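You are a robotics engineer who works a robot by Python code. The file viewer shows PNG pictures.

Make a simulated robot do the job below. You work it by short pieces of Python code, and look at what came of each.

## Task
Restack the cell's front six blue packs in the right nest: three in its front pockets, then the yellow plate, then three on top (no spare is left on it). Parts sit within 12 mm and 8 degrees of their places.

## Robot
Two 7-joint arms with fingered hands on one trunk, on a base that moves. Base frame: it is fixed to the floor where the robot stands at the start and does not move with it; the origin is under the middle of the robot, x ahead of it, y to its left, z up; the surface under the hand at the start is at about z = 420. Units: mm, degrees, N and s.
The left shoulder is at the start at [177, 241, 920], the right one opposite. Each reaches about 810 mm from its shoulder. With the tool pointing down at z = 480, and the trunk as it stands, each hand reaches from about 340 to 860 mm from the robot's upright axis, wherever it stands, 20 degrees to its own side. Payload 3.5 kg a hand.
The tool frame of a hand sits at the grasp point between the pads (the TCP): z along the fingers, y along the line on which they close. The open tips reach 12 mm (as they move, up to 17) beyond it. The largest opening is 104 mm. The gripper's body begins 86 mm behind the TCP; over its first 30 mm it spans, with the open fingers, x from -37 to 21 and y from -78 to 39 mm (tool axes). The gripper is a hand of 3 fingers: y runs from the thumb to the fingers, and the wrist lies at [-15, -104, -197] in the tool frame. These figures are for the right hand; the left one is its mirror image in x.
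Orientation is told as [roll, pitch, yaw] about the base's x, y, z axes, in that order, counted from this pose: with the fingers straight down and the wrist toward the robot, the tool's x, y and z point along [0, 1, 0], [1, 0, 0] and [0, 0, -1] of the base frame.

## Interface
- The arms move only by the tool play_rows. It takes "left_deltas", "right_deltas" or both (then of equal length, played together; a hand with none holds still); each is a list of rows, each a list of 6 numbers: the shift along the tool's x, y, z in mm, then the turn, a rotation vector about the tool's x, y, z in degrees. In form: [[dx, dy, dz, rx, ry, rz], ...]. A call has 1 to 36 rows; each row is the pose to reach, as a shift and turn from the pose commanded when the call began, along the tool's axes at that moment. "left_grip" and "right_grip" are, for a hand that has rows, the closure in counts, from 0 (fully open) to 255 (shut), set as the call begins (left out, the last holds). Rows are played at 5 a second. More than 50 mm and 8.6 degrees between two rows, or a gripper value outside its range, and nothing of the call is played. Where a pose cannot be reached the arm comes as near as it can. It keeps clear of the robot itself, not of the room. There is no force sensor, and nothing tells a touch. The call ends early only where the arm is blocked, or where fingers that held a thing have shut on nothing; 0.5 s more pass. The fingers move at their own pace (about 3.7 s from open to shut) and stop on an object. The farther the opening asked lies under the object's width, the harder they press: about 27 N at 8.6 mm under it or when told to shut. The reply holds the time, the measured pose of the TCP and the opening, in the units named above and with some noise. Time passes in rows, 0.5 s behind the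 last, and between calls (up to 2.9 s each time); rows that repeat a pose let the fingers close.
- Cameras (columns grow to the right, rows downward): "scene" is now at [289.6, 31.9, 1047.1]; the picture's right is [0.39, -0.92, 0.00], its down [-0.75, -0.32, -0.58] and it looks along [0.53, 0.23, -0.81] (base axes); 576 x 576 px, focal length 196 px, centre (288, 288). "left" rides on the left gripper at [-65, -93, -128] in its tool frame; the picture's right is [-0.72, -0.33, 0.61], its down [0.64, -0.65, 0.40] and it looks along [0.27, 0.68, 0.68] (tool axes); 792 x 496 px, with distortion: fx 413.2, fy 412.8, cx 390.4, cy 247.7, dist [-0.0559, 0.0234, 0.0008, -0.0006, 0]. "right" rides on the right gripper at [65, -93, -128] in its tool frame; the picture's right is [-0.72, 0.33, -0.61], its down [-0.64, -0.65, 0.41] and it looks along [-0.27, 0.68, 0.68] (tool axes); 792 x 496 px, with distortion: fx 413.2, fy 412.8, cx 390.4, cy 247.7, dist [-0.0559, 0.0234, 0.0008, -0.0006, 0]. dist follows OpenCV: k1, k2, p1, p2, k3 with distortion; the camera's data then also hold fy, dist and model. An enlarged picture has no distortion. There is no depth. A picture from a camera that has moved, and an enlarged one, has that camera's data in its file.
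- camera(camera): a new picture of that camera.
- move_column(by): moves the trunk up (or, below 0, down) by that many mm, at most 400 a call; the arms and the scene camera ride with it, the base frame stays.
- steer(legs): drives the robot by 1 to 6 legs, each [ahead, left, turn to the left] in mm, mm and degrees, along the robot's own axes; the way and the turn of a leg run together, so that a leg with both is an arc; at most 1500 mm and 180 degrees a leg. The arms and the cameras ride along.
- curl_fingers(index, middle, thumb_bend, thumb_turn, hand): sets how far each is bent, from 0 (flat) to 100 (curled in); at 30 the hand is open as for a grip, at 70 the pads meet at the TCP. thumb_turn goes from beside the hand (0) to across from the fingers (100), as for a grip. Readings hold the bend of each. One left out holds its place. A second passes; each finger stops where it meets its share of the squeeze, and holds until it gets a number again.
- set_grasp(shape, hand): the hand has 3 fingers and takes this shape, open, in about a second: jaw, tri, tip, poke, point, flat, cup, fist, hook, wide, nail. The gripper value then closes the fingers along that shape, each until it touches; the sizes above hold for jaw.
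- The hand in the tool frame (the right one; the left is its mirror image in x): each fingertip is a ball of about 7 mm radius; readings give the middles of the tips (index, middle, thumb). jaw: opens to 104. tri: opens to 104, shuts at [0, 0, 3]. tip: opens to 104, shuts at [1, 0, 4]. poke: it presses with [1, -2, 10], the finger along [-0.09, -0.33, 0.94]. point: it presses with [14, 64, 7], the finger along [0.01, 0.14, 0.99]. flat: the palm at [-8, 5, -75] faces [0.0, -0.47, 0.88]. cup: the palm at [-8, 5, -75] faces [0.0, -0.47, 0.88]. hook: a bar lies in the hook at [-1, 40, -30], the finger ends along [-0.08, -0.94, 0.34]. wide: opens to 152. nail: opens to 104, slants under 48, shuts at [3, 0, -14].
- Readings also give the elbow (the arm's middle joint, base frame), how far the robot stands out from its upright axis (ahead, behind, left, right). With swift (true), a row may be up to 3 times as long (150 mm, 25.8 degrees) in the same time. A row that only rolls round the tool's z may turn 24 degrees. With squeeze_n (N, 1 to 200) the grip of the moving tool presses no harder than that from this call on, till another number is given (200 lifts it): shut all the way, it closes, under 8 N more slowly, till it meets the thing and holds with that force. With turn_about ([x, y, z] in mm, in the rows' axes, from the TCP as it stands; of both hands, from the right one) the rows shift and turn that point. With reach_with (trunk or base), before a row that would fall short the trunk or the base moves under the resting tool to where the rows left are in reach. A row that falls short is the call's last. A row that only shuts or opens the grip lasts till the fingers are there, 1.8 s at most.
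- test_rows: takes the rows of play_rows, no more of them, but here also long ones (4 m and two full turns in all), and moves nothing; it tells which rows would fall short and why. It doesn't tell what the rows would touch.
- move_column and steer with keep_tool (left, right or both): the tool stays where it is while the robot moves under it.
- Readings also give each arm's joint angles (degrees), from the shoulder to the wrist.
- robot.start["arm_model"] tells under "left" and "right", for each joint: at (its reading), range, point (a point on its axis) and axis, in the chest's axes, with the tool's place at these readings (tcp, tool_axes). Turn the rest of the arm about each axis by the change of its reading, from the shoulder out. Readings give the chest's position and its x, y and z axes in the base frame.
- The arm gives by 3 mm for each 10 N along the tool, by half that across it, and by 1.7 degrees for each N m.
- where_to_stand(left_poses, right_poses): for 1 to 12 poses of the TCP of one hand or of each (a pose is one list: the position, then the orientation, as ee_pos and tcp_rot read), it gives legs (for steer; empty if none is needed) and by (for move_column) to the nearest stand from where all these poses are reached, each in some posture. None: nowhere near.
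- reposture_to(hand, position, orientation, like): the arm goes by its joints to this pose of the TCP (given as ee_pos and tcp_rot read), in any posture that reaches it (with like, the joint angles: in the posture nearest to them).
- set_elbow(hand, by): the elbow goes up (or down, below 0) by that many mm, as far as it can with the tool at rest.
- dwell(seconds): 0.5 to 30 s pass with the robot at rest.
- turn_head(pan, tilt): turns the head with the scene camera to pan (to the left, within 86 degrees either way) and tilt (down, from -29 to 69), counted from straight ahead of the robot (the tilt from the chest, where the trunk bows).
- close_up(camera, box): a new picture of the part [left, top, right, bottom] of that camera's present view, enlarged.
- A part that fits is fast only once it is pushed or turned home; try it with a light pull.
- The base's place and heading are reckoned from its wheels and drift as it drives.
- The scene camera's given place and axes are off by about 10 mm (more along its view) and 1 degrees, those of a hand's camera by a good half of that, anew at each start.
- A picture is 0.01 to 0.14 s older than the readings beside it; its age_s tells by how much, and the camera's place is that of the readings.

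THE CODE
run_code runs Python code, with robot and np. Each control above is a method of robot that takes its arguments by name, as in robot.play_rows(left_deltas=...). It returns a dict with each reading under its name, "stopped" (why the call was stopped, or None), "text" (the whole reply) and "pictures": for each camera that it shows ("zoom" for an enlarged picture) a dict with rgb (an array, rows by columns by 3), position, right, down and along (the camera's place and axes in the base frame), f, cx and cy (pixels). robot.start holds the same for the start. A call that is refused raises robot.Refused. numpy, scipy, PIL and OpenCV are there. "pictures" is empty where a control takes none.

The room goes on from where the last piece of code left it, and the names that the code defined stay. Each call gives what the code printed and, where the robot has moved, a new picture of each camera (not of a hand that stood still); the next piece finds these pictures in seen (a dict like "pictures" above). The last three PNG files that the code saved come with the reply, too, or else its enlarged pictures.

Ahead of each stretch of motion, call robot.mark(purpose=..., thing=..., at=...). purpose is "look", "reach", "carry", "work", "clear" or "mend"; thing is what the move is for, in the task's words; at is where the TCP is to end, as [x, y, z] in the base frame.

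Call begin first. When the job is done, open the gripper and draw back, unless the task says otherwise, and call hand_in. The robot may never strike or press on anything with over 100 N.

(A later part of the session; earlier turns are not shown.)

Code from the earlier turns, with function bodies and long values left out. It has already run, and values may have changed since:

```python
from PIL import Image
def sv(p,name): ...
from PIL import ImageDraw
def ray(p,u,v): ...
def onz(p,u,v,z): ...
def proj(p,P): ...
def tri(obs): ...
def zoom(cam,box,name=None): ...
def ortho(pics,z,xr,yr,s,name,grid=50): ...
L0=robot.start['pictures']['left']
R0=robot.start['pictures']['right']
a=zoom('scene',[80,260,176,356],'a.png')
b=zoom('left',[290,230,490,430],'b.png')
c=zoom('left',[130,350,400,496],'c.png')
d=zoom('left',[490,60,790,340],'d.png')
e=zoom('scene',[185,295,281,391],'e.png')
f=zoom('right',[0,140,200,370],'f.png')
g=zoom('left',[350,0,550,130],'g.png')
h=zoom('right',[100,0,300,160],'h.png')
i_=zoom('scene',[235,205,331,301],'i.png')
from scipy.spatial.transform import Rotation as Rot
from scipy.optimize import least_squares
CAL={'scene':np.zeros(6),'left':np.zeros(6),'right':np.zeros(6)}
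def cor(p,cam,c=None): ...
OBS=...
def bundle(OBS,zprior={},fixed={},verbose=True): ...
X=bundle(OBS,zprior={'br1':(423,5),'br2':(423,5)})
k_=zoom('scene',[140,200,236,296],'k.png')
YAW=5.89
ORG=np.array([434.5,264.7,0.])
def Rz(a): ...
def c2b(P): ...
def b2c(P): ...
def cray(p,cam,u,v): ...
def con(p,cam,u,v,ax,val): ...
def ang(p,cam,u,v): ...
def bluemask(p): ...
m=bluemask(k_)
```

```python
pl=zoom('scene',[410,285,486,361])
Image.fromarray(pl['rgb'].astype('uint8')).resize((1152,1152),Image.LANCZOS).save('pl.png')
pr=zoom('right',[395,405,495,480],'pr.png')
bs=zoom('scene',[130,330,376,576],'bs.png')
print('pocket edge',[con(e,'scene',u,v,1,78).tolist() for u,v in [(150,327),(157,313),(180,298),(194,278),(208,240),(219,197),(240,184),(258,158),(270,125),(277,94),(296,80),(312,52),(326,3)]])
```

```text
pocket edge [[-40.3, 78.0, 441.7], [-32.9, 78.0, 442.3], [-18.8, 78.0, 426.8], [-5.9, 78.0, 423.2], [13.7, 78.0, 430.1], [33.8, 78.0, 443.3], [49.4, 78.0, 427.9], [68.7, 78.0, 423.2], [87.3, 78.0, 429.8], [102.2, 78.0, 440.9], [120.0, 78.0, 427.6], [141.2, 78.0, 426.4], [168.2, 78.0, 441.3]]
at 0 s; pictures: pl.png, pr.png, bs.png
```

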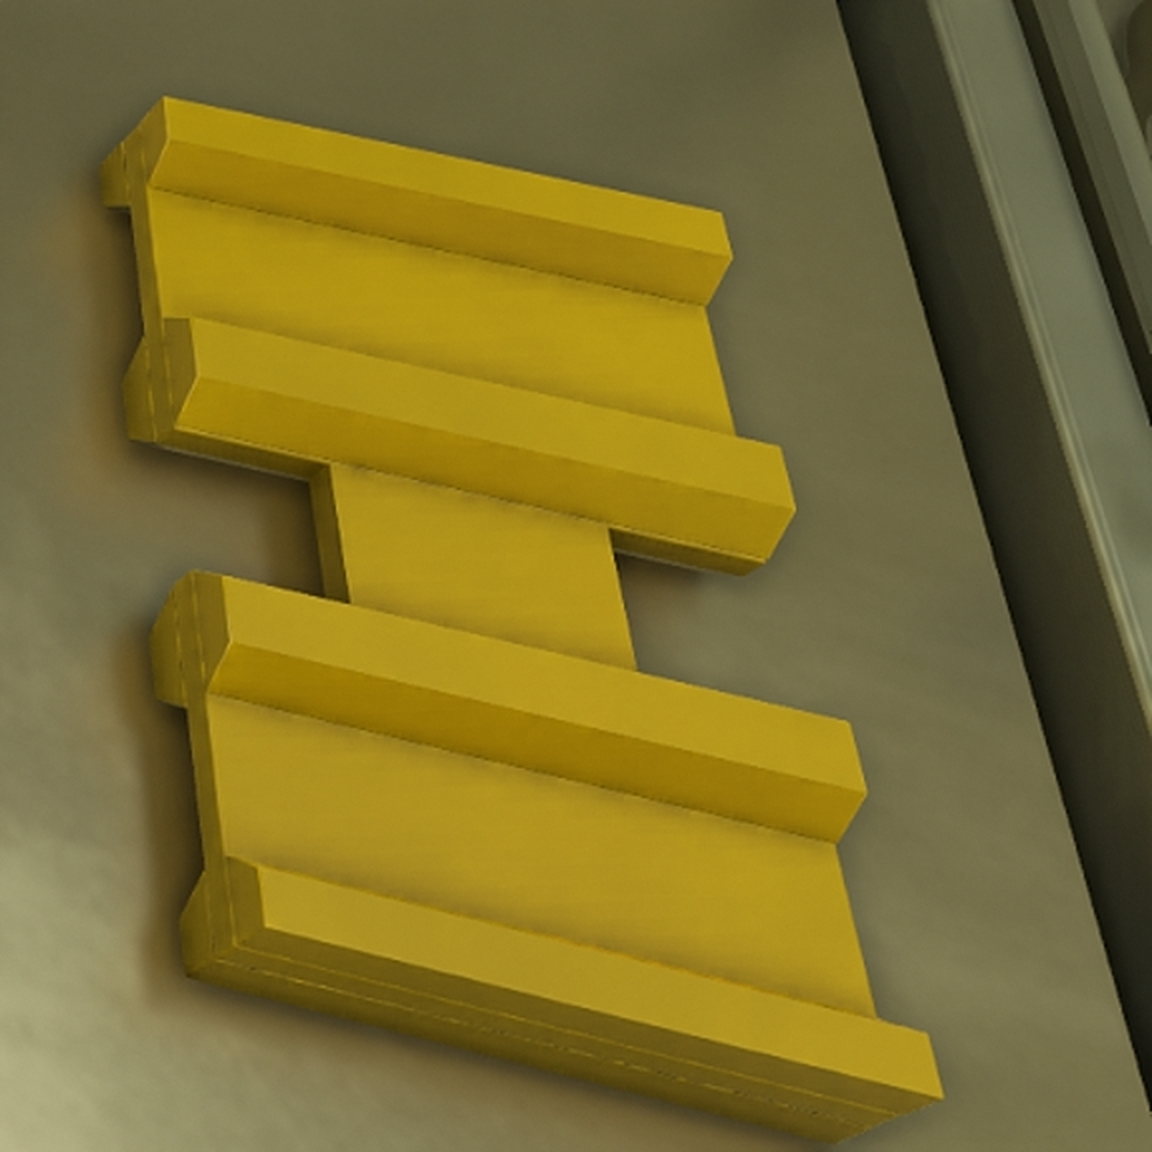

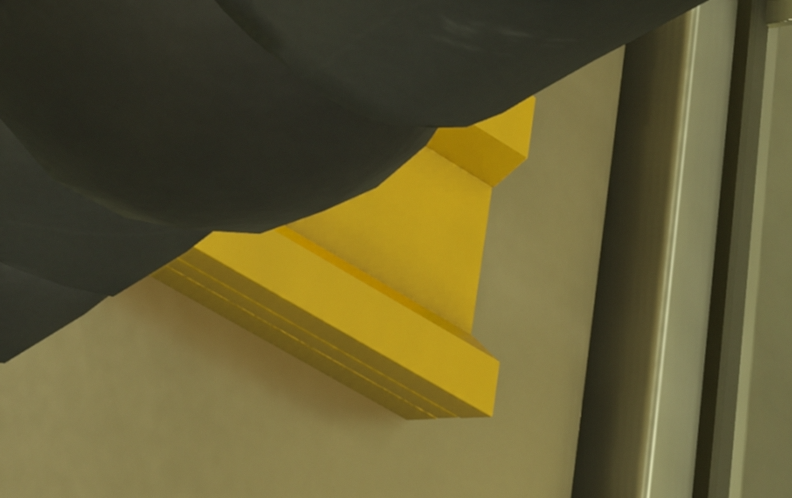

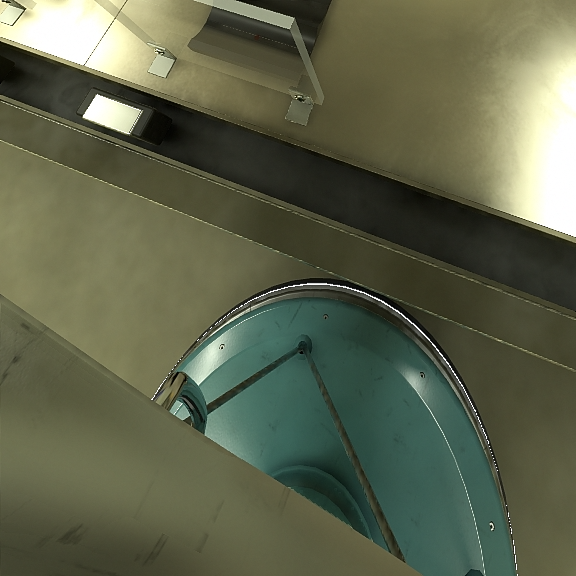

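```python
# plate model fit (cell axes). params: uc,vc,yaw,z0,W,Wn,t,h,wb,wt
PIT=66.4
def plate_pts(q):
    uc,vc,yw,z0,W,Wn,t,h,wb,wt=q
    r=[-1.5*PIT,-.5*PIT,.5*PIT,1.5*PIT]; zt=z0+2*h+t; zm=z0+h+t; zl=z0+h
    P={'r4tfL':(r[3]+wt/2,W/2,zt),'r4tnL':(r[3]-wt/2,W/2,zt),'r4tfR':(r[3]+wt/2,-W/2,zt),'r4tnR':(r[3]-wt/2,-W/2,zt),
       'r3tfL':(r[2]+wt/2,W/2,zt),'r3tnL':(r[2]-wt/2,W/2,zt),'r3tfR':(r[2]+wt/2,-W/2,zt),'r3tnR':(r[2]-wt/2,-W/2,zt),
       'r2tfL':(r[1]+wt/2,W/2,zt),'r2tnL':(r[1]-wt/2,W/2,zt),'r2tfR':(r[1]+wt/2,-W/2,zt),'r2tnR':(r[1]-wt/2,-W/2,zt),
       'r1tfL':(r[0]+wt/2,W/2,zt),'r1tnL':(r[0]-wt/2,W/2,zt),'r1tfR':(r[0]+wt/2,-W/2,zt),'r1tnR':(r[0]-wt/2,-W/2,zt),
       'r1bnL':(r[0]-wt/2,W/2,z0),'r1bnR':(r[0]-wt/2,-W/2,z0),'r2bnL':(r[1]-wt/2,W/2,z0),'r3bnL':(r[2]-wt/2,W/2,z0),'r4bnL':(r[3]-wt/2,W/2,z0),
       'r4mnL':(r[3]-wb/2,W/2,zm),'r4mnR':(r[3]-wb/2,-W/2,zm),'r2mnL':(r[1]-wb/2,W/2,zm),'r2mnR':(r[1]-wb/2,-W/2,zm),'r3mnL':(r[2]-wb/2,W/2,zm),
       'nL':(r[2]-wb/2,Wn/2,zm),'nR':(r[2]-wb/2,-Wn/2,zm),'nLl':(r[2]-wb/2,Wn/2,zl),'r1mnL':(r[0]-wb/2,W/2,zm)}
    return {k:c2b(Rz(yw)@np.array(v)+[uc,vc,0]) for k,v in P.items()}
po={'r4tfL':(164,96),'r4tnL':(169,138),'r4tfR':(722,212),'r4tnR':(733,259),'r3tfL':(190,319),'r3tnL':(197,376),'r3tfR':(780,446),'r3tnR':(796,510),
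'r2tfL':(223,576),'r2tnL':(232,640),'r2tfR':(849,721),'r2tnR':(867,794),'r1tfL':(258,866),'r1tnL':(265,925),'r1tfR':(927,1033),'r1tnR':(944,1099),
'r1bnL':(187,976),'r1bnR':(836,1143),'r2bnL':(158,702),'r3bnL':(129,438),'r4bnL':(104,206),'r4mnL':(148,185),'r4mnR':(706,305),'r2mnL':(207,692),'r2mnR':(835,844),'r3mnL':(174,428),'nL':(328,463),'nR':(609,526),'nLl':(308,481),'r1mnL':(235,946)}
pro={'r1tnR':(493,416),'r1tfR':(499,360),'r1bnR':(406,420),'r2tnR':(529,157),'r2tfR':(535,99),'r2mnR':(493,187)}
def res(q):
    P=plate_pts(q); r=[]
    for k,uv in po.items(): r+=list(proj(cor(pl,'scene'),P[k])-np.array(uv)/2)
    r.append((q[3]-422)/.1)
    return r
s=least_squares(res,[258,-620,0,422,120,55,8,11,24,14]); print(s.x.round(1),s.cost); QP=s.x
for k,uv in pro.items(): print(k,tri([(cor(pl,'scene'),po[k][0]/2,po[k][1]/2),(cor(pr,'right'),*uv)]),plate_pts(QP)[k].round(1))
for nm,uv in {'table edge':(300,145),'band near edge':(300,207),'line2':(300,214),'floor line':(300,262)}.items():
    print(nm,[con(bs,'scene',*uv,2,z)[0] for z in (422,350,250,100,0)])
print('robot',b2c([-1.9,-.6,0]))
print('right table edge',con(pl,'scene',418,0,2,422),con(pl,'scene',574,552,2,422))
w1=zoom('scene',[400,180,576,356],'w1.png'); w2=zoom('scene',[400,380,576,556],'w2.png'); w3=zoom('scene',[0,60,200,260],'w3.png')
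```

```text
[ 2.650e+02 -6.125e+02  4.000e-01  4.219e+02  1.206e+02  5.680e+01
  7.500e+00  1.050e+01  2.760e+01  1.460e+01] 251.37250224504476
r1tnR (array([ 662.9, -390.6,  444.8]), array([3.3, 3.3])) [ 661.3 -389.1  450.4]
r1tfR (array([ 676.2, -389.3,  444.3]), array([3.4, 3.4])) [ 675.8 -387.5  450.4]
r1bnR (array([ 663.4, -391.4,  413.9]), array([3.8, 3.8])) [ 661.3 -389.1  421.9]
r2tnR (array([ 726.2, -382.8,  445.9]), array([3., 3.])) [ 727.3 -381.8  450.4]
r2tfR (array([ 740.5, -379. ,  448.1]), array([3.5, 3.5])) [ 741.8 -380.2  450.4]
r2mnR (array([ 719.3, -383.2,  434.8]), array([3.3, 3.3])) [ 720.8 -382.5  439.9]
table edge [np.float64(-103.4), np.float64(-96.7), np.float64(-87.4), np.float64(-73.4), np.float64(-64.1)]
band near edge [np.float64(-161.0), np.float64(-161.0), np.float64(-161.0), np.float64(-161.1), np.float64(-161.2)]
line2 [np.float64(-167.0), np.float64(-167.7), np.float64(-168.7), np.float64(-170.3), np.float64(-171.3)]
floor line [np.float64(-206.0), np.float64(-211.3), np.float64(-218.7), np.float64(-229.7), np.float64(-237.1)]
robot [-461.32093338 -219.11651336    0.        ]
right table edge [ 476.3 -733.9  422. ] [ 186.3 -735.1  422. ]
at 0 s; pictures: w1.png, w2.png, w3.png
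```

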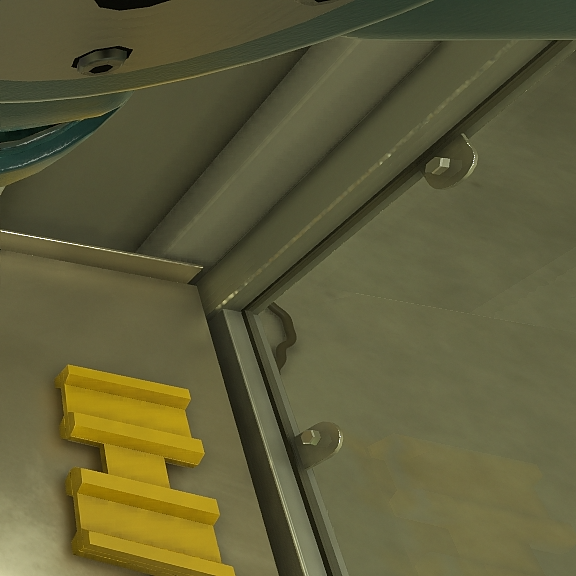

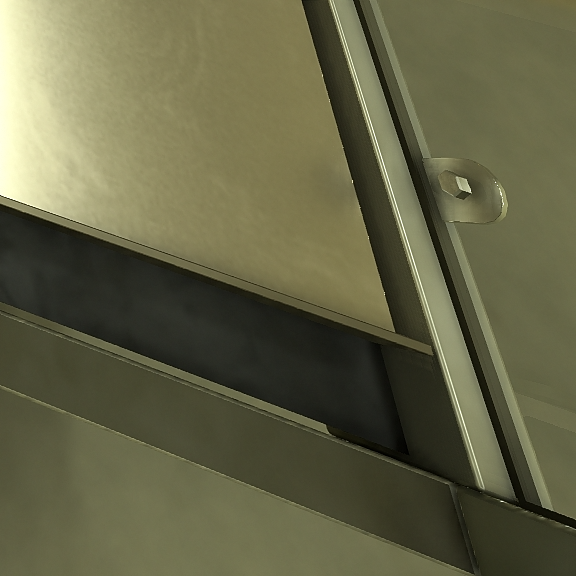

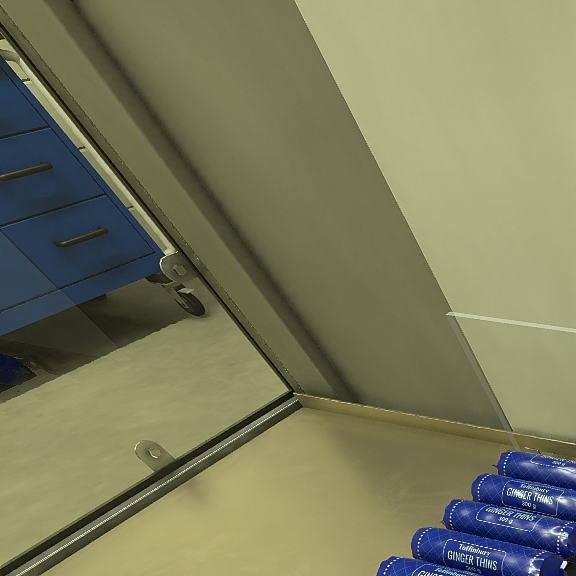

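```python
AM=robot.start['arm_model']
R0T=np.array([[0,1,0],[1,0,0],[0,0,-1.]]).T
def rpy2R(r): return Rot.from_euler('xyz',r,degrees=True).as_matrix()@R0T
def R2rpy(R): return Rot.from_matrix(R@R0T.T).as_euler('xyz',degrees=True)
def fk(hand,q):
    m=AM[hand]; R=np.eye(3); t=np.zeros(3); pts=[];axs=[]
    for k in range(7):
        p=np.array(m['point'][k]); ax=np.array(m['axis'][k]); ax=ax/np.linalg.norm(ax)
        pts.append(R@p+t); axs.append(R@ax)
        Rk=Rot.from_rotvec(ax*np.radians(q[k]-m['at'][k])).as_matrix()
        t=R@(p-Rk@p)+t; R=R@Rk
    return R@np.array(m['tcp'])+t, R@np.array(m['tool_axes']).T, np.array(pts), np.array(axs)
ST=dict(robot.start)
CP=np.array(ST['chest position']); CA=np.array(ST['chest axes']).T
for hnd in ('left','right'):
    p,R,pts,axs=fk(hnd,ST[hnd+'_joint angles']); print(hnd,(CA@p+CP).round(1),(pts@CA.T+CP).round(0).tolist())
    for q4 in (2,15,30,45):
        q=list(ST[hnd+'_joint angles']);q[3]=q4; pts=fk(hnd,q)[2]; print(q4,np.linalg.norm(pts[5]-pts[1]).round())
def t2b(st,hand,P): return np.asarray(P,float)@rpy2R(st[hand+'_tcp_rot']).T+np.array(st[hand+'_ee_pos'])
def b2t(st,hand,P): return (np.asarray(P,float)-np.array(st[hand+'_ee_pos']))@rpy2R(st[hand+'_tcp_rot'])
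def mark(p,cam,pts,name,r=None,scale=1,lines=None):
    I=Image.fromarray(np.asarray(p['rgb']).astype('uint8')); I=I.resize((int(I.width*scale),int(I.height*scale)),Image.LANCZOS); D=ImageDraw.Draw(I); q=cor(p,cam)
    for k,P in enumerate(pts):
        u,v=proj(q,P)*scale; rr=2 if r is None else r[k]*q['f']/((P-q['position'])@q['along'])*scale
        if rr>0: D.ellipse([u-rr,v-rr,u+rr,v+rr],outline=(255,0,0))
    for Ln in (lines or []):
        D.line([tuple(x) for x in proj(q,np.array(Ln))*scale],fill=(255,0,255))
    I.save(name)
h1=zoom('scene',[200,110,420,330]); h2=zoom('scene',[0,235,130,365])
mark(h1,'scene',t2b(ST,'right',ST['right_fingertips']+[[65,-93,-128],[-15,-71,-153]]),'h1.png',scale=1.5)
mark(h2,'scene',t2b(ST,'left',ST['left_fingertips']),'h2.png',r=[7,7,7],scale=1.5)
mark(L0,'left',t2b(ST,'left',ST['left_fingertips']),'h3.png',r=[7,7,7],scale=1.5)
```

```text
left [327.7 484.7 678.4] [[177.0, 174.0, 920.0], [177.0, 241.0, 920.0], [108.0, 288.0, 886.0], [-37.0, 422.0, 806.0], [44.0, 466.0, 823.0], [223.0, 500.0, 876.0], [256.0, 500.0, 832.0]]
2 581.0
15 583.0
30 575.0
45 558.0
right [499.1  36.6 831.7] [[177.0, -173.0, 920.0], [177.0, -240.0, 920.0], [262.0, -252.0, 950.0], [461.0, -250.0, 1025.0], [457.0, -157.0, 1034.0], [395.0, 22.0, 1029.0], [428.0, 22.0, 985.0]]
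2 581.0
15 583.0
30 575.0
45 558.0
at 0 s; pictures: h1.png, h2.png, h3.png
```

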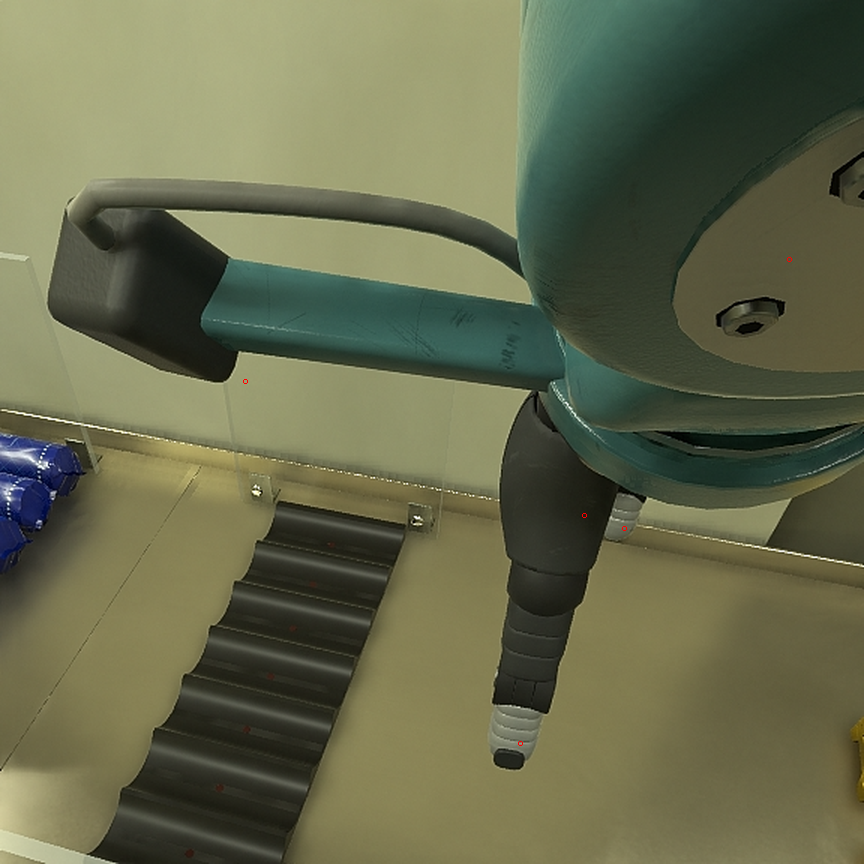

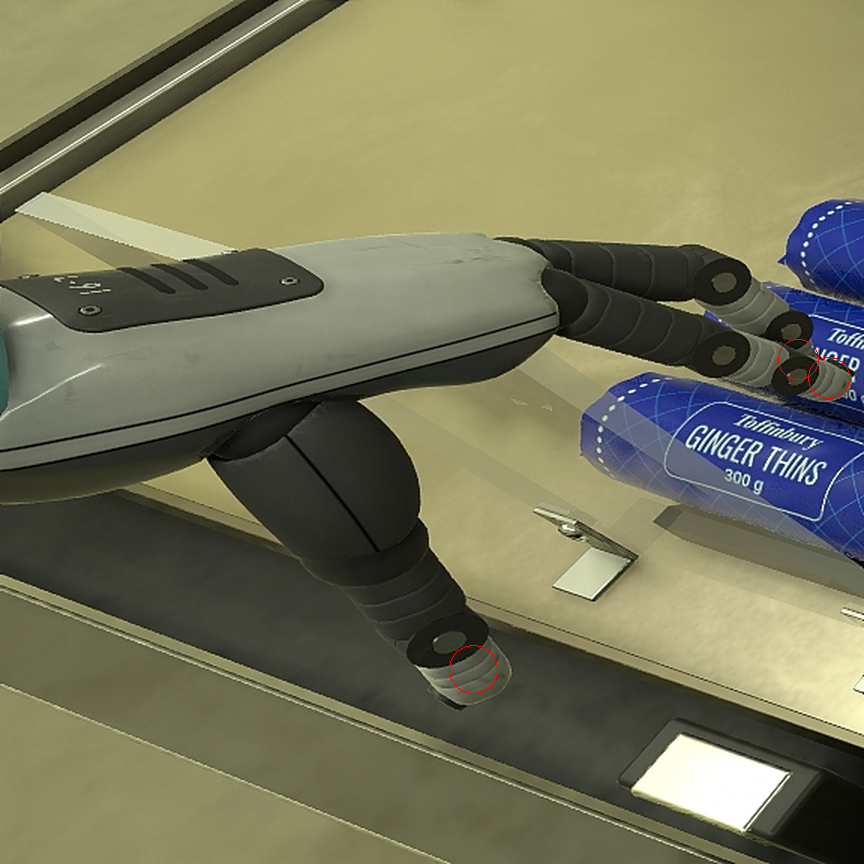

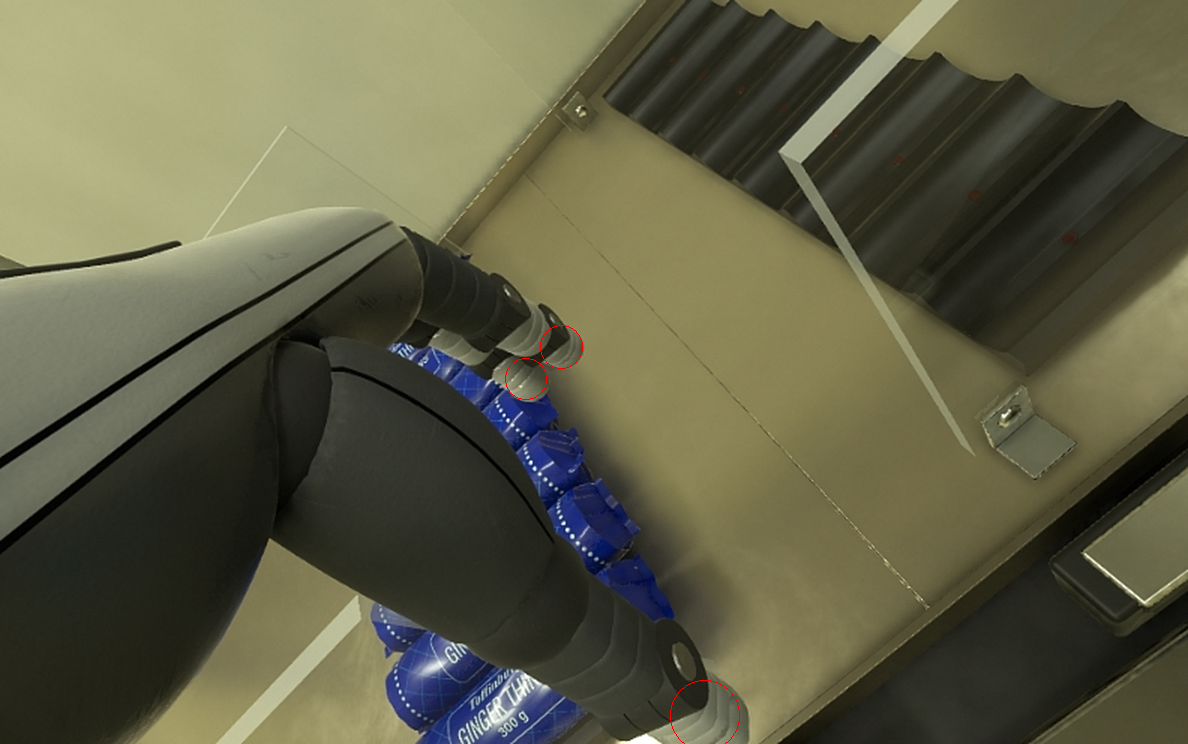

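```python
robot.mark(purpose='look',thing='the room to the left of the cell and the blue packs',at=ST['left_ee_pos'])
r=robot.turn_head(pan=75,tilt=25); ST=r; print(r['text'])
S1=r['pictures'].get('scene') or robot.camera(camera='scene')['pictures']['scene']
uv=proj(cor(S1,'scene'),t2b(ST,'left',[0,-55,-110])); print(uv)
h4=zoom('scene',[uv[0]-70,uv[1]-70,uv[0]+70,uv[1]+70])
mark(h4,'scene',t2b(ST,'left',ST['left_fingertips']+[[-65,-93,-128],[15,-71,-153],[15,-104,-197]]),'h4.png',r=[7,7,7,3,3,45],scale=2)
ST1=ST
```

```text
time_s: 1.6
left_ee_pos: [327.1, 484.5, 679.0]
left_tcp_rot: [0.0, 0.1, -0.1]
left_width: 103.7
left_shape: jaw
left_bend: [30.0, 30.0, 30.0, 97.0]
left_fingertips: [[-6.3, 58.5, 3.4], [11.2, 60.1, 4.3], [-0.5, -58.7, 1.1]]
left_joint angles: [-37.4, 31.6, 75.5, 137.0, 81.4, -69.7, -11.1]
left_elbow: [-37.7, 422.2, 806.6]
right_ee_pos: [499.8, 36.3, 831.5]
right_tcp_rot: [0.0, 0.1, 0.1]
right_width: 103.4
right_shape: jaw
right_bend: [30.0, 30.0, 30.0, 97.0]
right_fingertips: [[5.4, 57.8, 2.7], [-11.2, 58.5, 4.5], [0.0, -59.4, 1.7]]
right_joint angles: [136.1, 7.3, -84.3, 115.8, -104.0, 100.3, -73.7]
right_elbow: [461.3, -251.5, 1026.2]
trunk travel left (down, up): [-23.0, 732.0]
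robot x, y, heading: [-1.9, -0.6, -0.0]
stands out: [575.0, 240.0, 542.0, 313.0]
chest position: [159.4, 0.2, 928.7]
chest axes: [[0.8967, 0.0, -0.4425], [0.0, 1.0, 0.0], [0.4425, 0.0, 0.8967]]
head pan, tilt: [75.0, 25.1]
[259.37820214 340.67960095]
at 2 s; pictures: scene, h4.png
```

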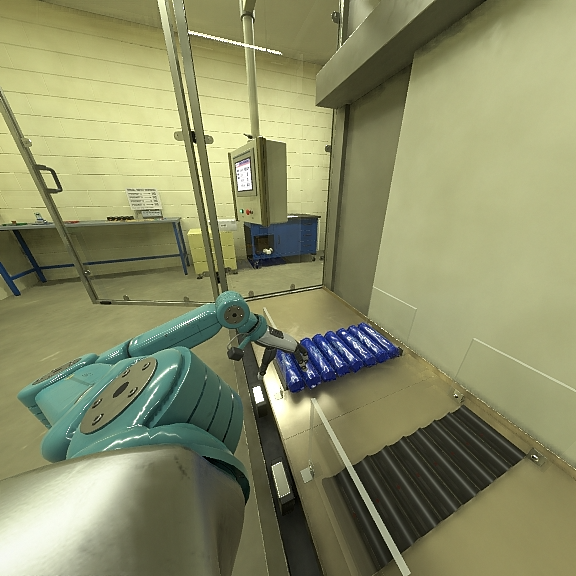

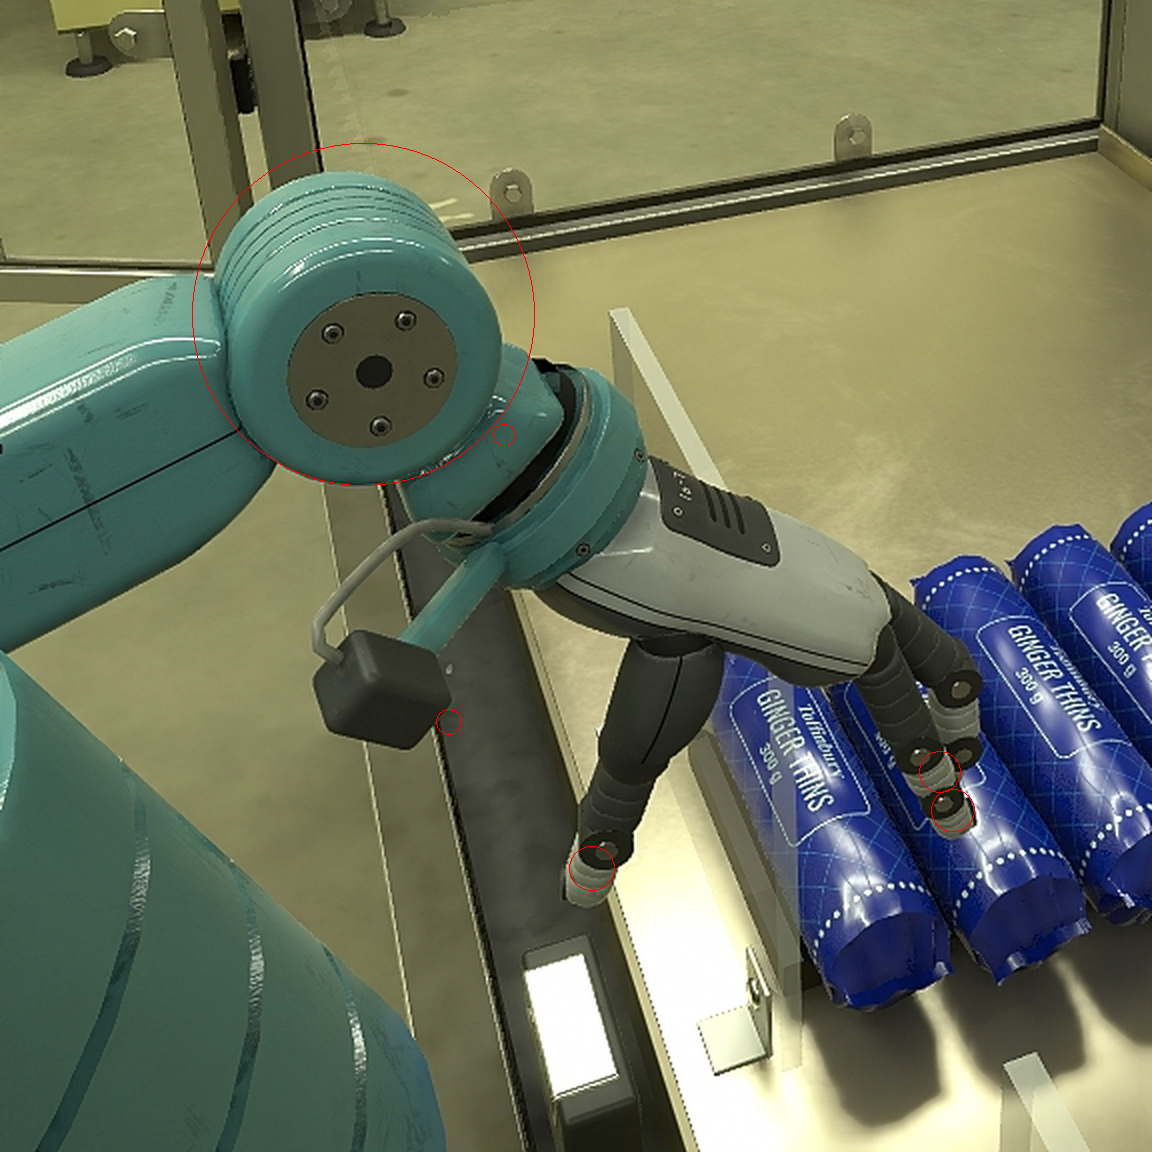

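```python
print(S1['position'])
m1=zoom('scene',[295,440,391,536]); m2=zoom('scene',[430,385,550,505]); m3=zoom('scene',[262,325,358,421])
for p,n in ((m1,'m1.png'),(m2,'m2.png'),(m3,'m3.png')):
    mark(p,'scene',list(X.values()),n,scale=2)
for nm,uv,x in [('cam box',(313,686),-80),('cable',(312,630),-75),('cam low',(330,735),-78),('thumb IP',(606,851),-9),('thumb IP outer',(579,850),0),('thumb tip outer',(563,885),0),('thumb tip bottom',(587,907),0),('thumb MP outer',(596,760),0),('thumb base outer',(632,643),0),('thumb base inner',(724,670),0),('index PIP',(921,756),-16),('index DIP',(945,803),-14),('mid PIP',(961,687),4),('mid DIP',(963,751),4),('index MCP',(882,660),-12),('wrist cap',(374,372),-25)]:
    o,dd=ray(cor(h4,'scene'),uv[0]/2,uv[1]/2); o=b2t(ST1,'left',o); dd=dd@rpy2R(ST1['left_tcp_rot']); print(nm,(o+dd*(x-o[0])/dd[0]).round(0))
```

```text
[ 242.2  102.1 1096.2]
cam box [ -80. -120. -159.]
cable [ -75. -119. -171.]
cam low [ -78. -119. -143.]
thumb IP [ -9. -54. -14.]
thumb IP outer [  0. -62.  -7.]
thumb tip outer [  0. -68.   6.]
thumb tip bottom [  0. -61.  18.]
thumb MP outer [  0. -54. -42.]
thumb base outer [  0. -41. -84.]
thumb base inner [  0. -14. -68.]
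index PIP [-16.  44. -34.]
index DIP [-14.  53.  -9.]
mid PIP [  4.  64. -38.]
mid DIP [  4.  65. -11.]
index MCP [-12.  32. -71.]
wrist cap [ -25. -101. -203.]
at 2 s; pictures: m1.png, m2.png, m3.png
```

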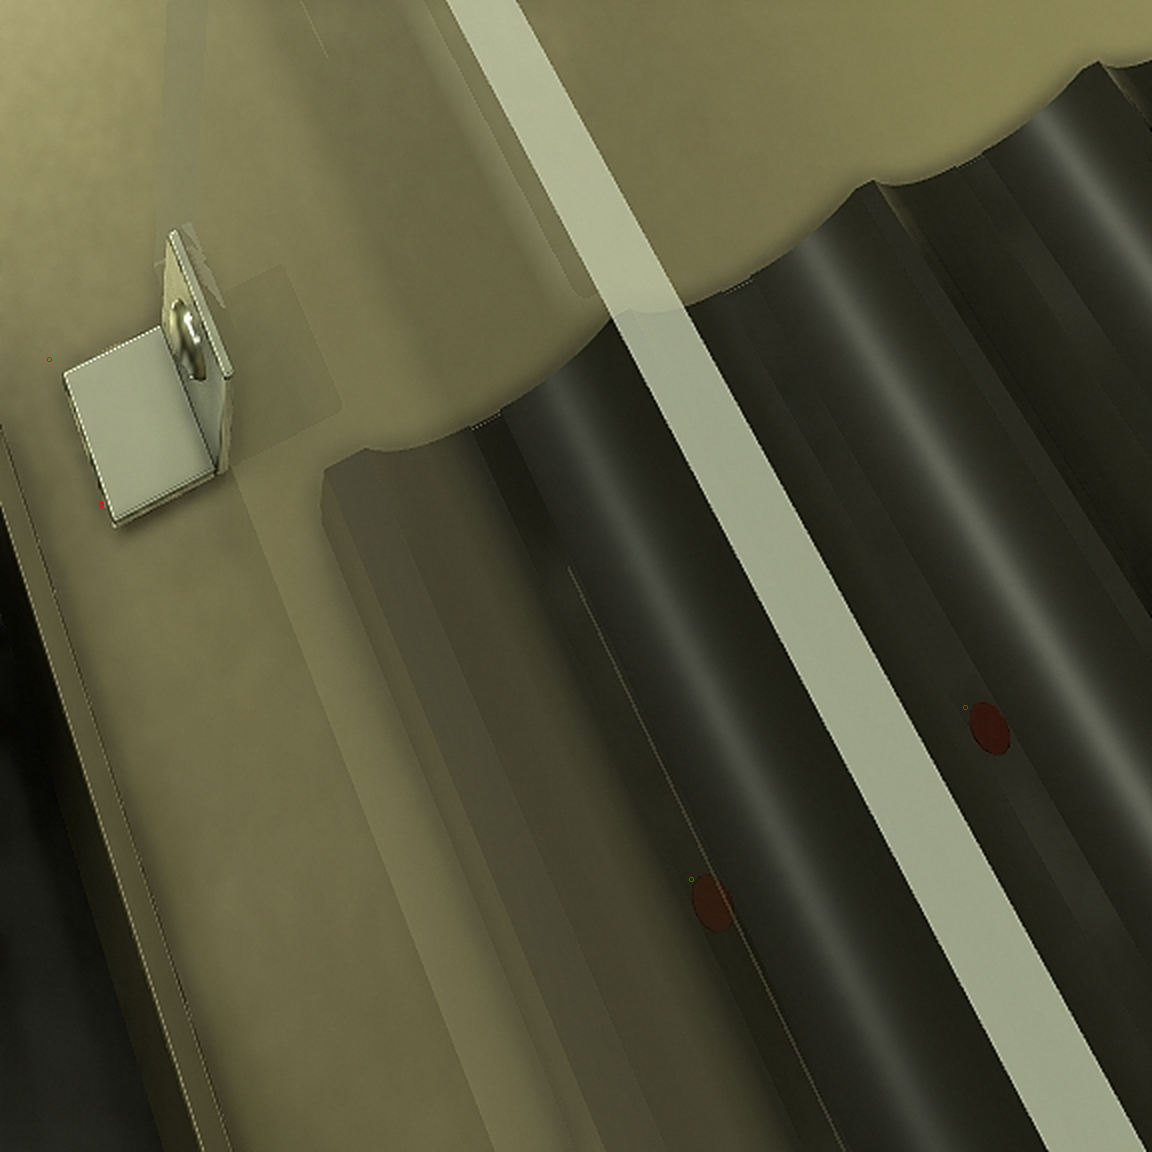

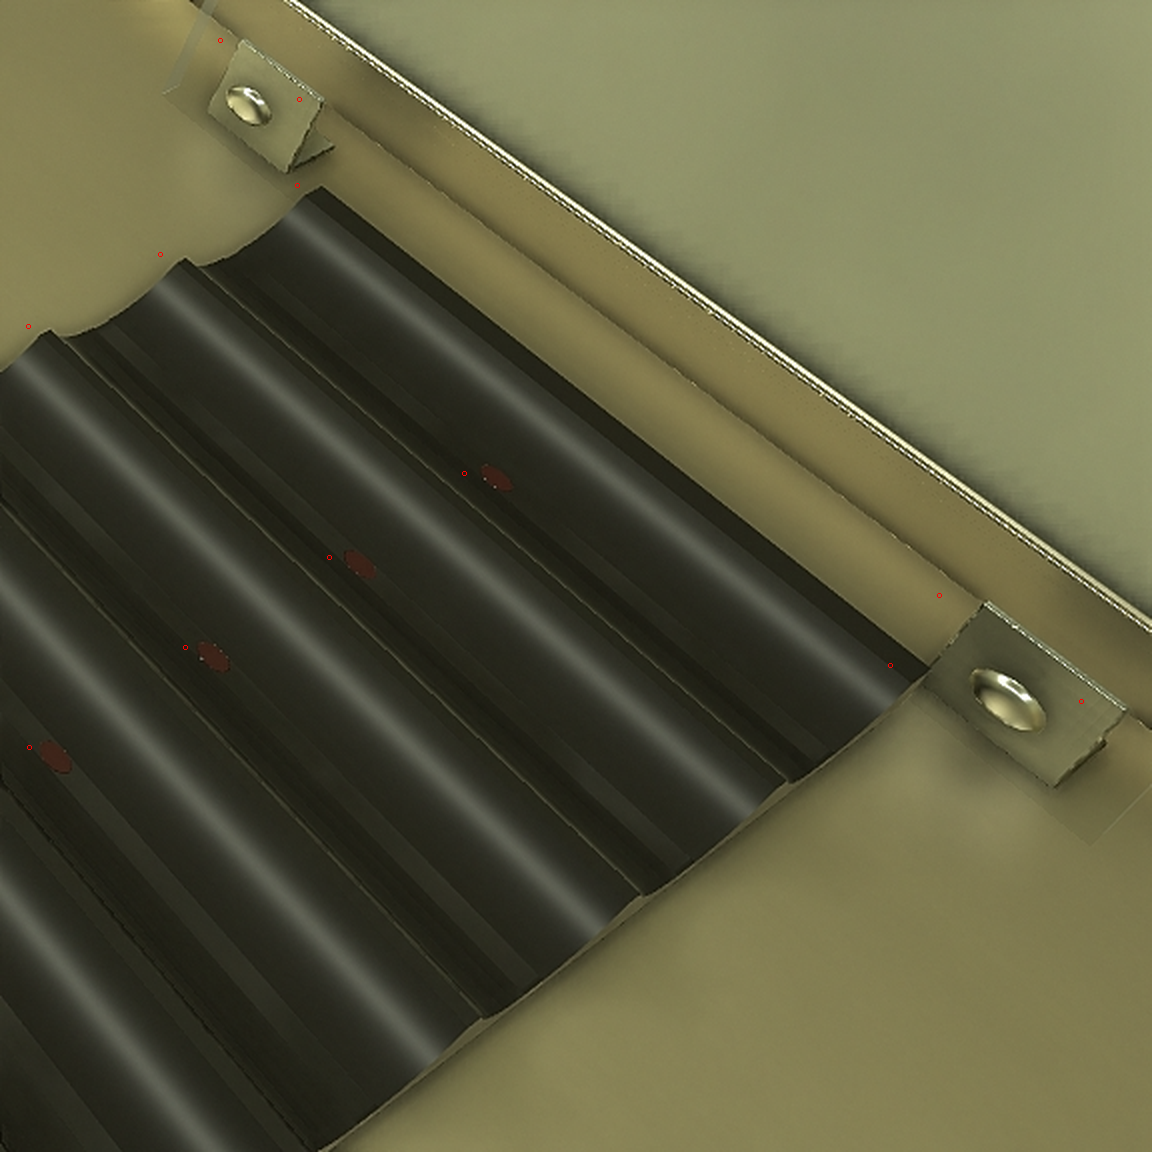

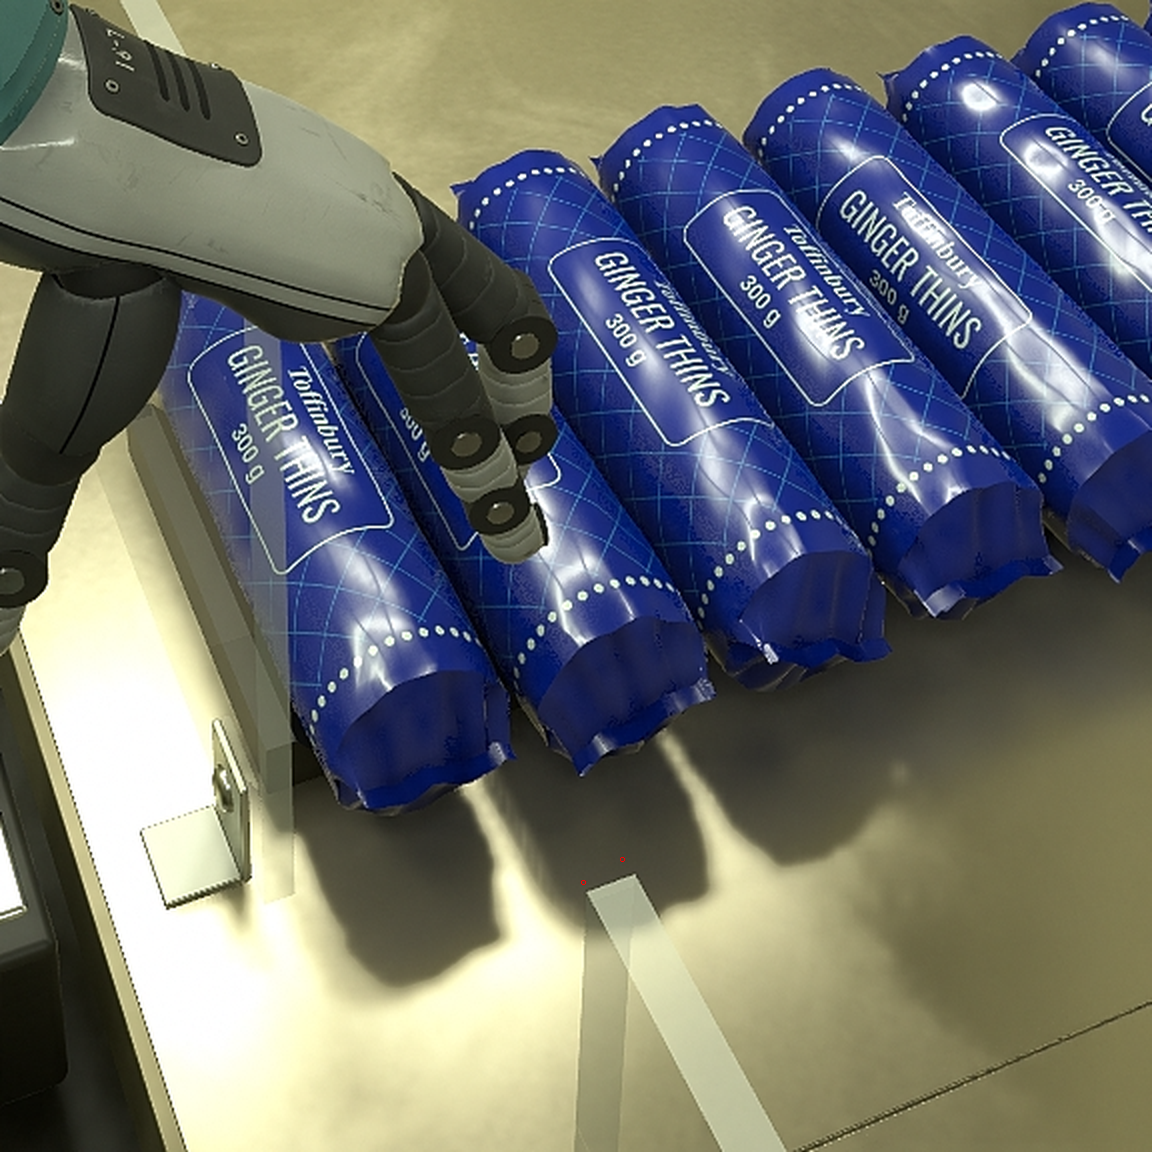

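```python
add={'d1':(m1,713,903),'d2':(m1,989,728),'br1':(m1,63,375),'br2':(m1,115,522),'d5':(m2,55,757),'d6':(m2,213,656),'d7':(m2,359,565),'d8':(m2,496,477),
'bb1':(m2,241,42),'bb2':(m2,322,101),'bb3':(m2,984,603),'bb4':(m2,1125,712),'n9L':(m2,321,186),'n9R':(m2,932,670),'n8L':(m2,186,258),'n7L':(m2,51,330),'wTLf':(m3,635,875),'wTLn':(m3,587,890)}
for k,(p,u,v) in add.items(): OBS[k].append(('scene',p,u/2-.25,v/2-.25))
OBS['lb3']=[('scene',a,290,473),('scene',m3,70.5,415)]
OBS['lb4']=[('scene',a,330,486),('scene',m3,83,452)]
OBS['n1L']=[('scene',e,150,327),('scene',m1,162,234.5)]
OBS['iPIP']=[('scene',m3,232.5,221),('scene',a,177.5,176),('left',L0,510/1.5,293/1.5)]
OBS['iDIP']=[('scene',m3,249,256),('scene',a,237,189),('left',L0,552/1.5,319/1.5)]
OBS['tIP']=[('scene',h4,303,425.5),('scene',h2,449/1.5,641/1.5),('left',L0,683/1.5,658/1.5)]
OBS['itip']=[('left',L0,561/1.5,345/1.5),('scene',a,267,195),('scene',m3,257,266)]
OBS['mtip']=[('left',b,303,60)]
OBS['ritip']=[('right',R0,401,232)]
OBS['rmtip']=[('right',R0,424,253),('scene',h1,620/1.5,526/1.5)]
for k in ('r1tnR','r1tfR','r1bnR','r2tnR'): OBS[k]=[('scene',pl,po[k][0]/2,po[k][1]/2),('right',pr,*pro[k])]
S_=robot.start
FIX={'itip':(t2b(S_,'left',S_['left_fingertips'][0]),1.5),'mtip':(t2b(S_,'left',S_['left_fingertips'][1]),1.5),'ritip':(t2b(S_,'right',S_['right_fingertips'][0]),1.5),'rmtip':(t2b(S_,'right',S_['right_fingertips'][1]),1.5)}
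X=bundle(OBS,zprior={'br1':(423,5),'br2':(423,5)},fixed=FIX)
print({k:b2t(S_,'left',X[k]).round(1) for k in ('iPIP','iDIP','tIP','itip','mtip')})
```

```text
cost 26.886163922947425 234
{'scene': array([ 4.89,  1.82, 12.69,  0.9 , -0.62,  0.64]), 'left': array([-1.18,  1.01,  4.04,  0.31, -0.32, -0.12]), 'right': array([ 4.89,  0.91, -2.46,  0.16,  0.15, -0.63])}
d1 [437.5 265.3 428.5] [[0.7, -0.7], [0.4, 0.4], [0.3, -0.5]]
d2 [503.7 272.2 428.5] [[0.3, 0.2], [0.2, 0.1], [0.3, -0.4]]
d3 [569.6 279.  428.6] [[0.3, 0.7], [0.0, 0.2], [0.1, -0.3]]
d4 [636.3 286.2 428.5] [[-0.1, 0.1], [-0.0, -0.7], [-0.4, -0.2]]
d5 [702.7 292.8 428.5] [[0.8, -0.1], [0.5, 0.4], [-0.2, -0.7], [-0.1, 0.3]]
d6 [769.3 300.  428.5] [[0.7, -0.3], [0.0, 0.2], [-0.2, -0.3], [-0.2, 0.2]]
d7 [835.3 306.8 428.5] [[0.7, -0.2], [0.8, 0.3], [0.0, -0.4], [-0.2, -0.1]]
d8 [902.3 313.9 428.5] [[0.4, -0.4], [-0.0, -0.2], [-0.3, -0.5], [-0.2, 0.4]]
wTLf [378.6 390.4 680.9] [[2.4, 1.4], [-0.6, -0.6], [-2.5, -1.5]]
wTLn [369.6 389.1 680.2] [[-0.5, -0.0], [-0.4, -0.1], [0.2, 1.1]]
br1 [342.7 374.7 425.2] [[0.0, -0.1], [-0.0, 0.0], [0.0, 0.1]]
br2 [345.9 348.1 425.5] [[0.2, 0.7], [-0.0, 0.0], [0.3, -0.2]]
bb1 [945.3 437.9 461.7] [[0.2, 0.4], [0.2, -0.0], [-0.3, 0.2], [0.3, -0.5]]
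bb2 [949.8 412.  460.9] [[-0.2, 0.8], [-1.9, -0.4], [-0.2, 1.1], [0.3, -0.3]]
bb3 [969.  244.5 458.7] [[0.3, -1.2], [-0.2, 0.7], [-0.2, 0.1]]
bb4 [965.8 216.3 464. ] [[0.1, -0.1], [-0.8, 1.1], [0.4, -0.6]]
n9L [935.5 395.6 442. ] [[-0.1, -0.3], [-1.7, -0.2], [-0.5, 0.9], [0.2, 0.4]]
n9R [945.5 239.4 447.6] [[-0.9, 0.6], [1.4, -0.9], [-0.3, 0.5]]
n8L [863.1 387.7 443.4] [[-0.3, 0.1], [0.2, -0.1], [-0.0, 0.1]]
n7L [797.1 380.7 442.9] [[-0.6, 0.1], [0.4, -0.2], [-0.1, 0.2]]
lb3 [317.2 617.6 426.6] [[0.0, -0.3], [-0.3, 0.2]]
lb4 [320.2 592.5 424.9] [[0.0, -0.0], [-0.0, 0.0]]
n1L [388.9 338.5 442.5] [[-0.0, 0.5], [0.4, -0.2]]
iPIP [371.5 468.  714.1] [[1.0, 1.9], [-2.2, -3.9], [0.5, 0.2]]
iDIP [379.6 469.9 691.7] [[0.2, -0.8], [0.3, 1.2], [-0.1, -0.0]]
tIP [274.1 472.3 699.2] [[0.5, 0.1], [-0.1, 0.9], [-0.1, -0.0]]
itip [386.1 477.6 676. ] [[0.1, 0.1], [0.1, -0.1], [-0.0, -0.4]]
mtip [386.5 495.2 673.6] [[-0.2, -0.1]]
ritip [557.1  42.3 828.1] [[0.1, -0.0]]
rmtip [558.9  24.6 826.6] [[-0.0, 0.2], [-0.2, -0.3]]
r1tnR [ 660.3 -383.   454.5] [[-0.2, 0.2], [0.5, -0.2]]
r1tfR [ 673.6 -381.9  453.8] [[-0.3, 0.4], [1.0, -0.5]]
r1bnR [ 660.8 -383.6  424.4] [[-0.8, 1.0], [2.4, -1.2]]
r2tnR [ 722.9 -375.7  455.1] [[0.2, -0.3], [-0.6, 0.4]]
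{'iPIP': array([-16.4,  44.4, -35.2]), 'iDIP': array([-14.5,  52.5, -12.8]), 'tIP': array([-12.3, -53. , -20.1]), 'itip': array([-6.8, 59. ,  2.9]), 'mtip': array([10.8, 59.4,  5.3])}
at 2 s; pictures: none, as the robot has not moved
```

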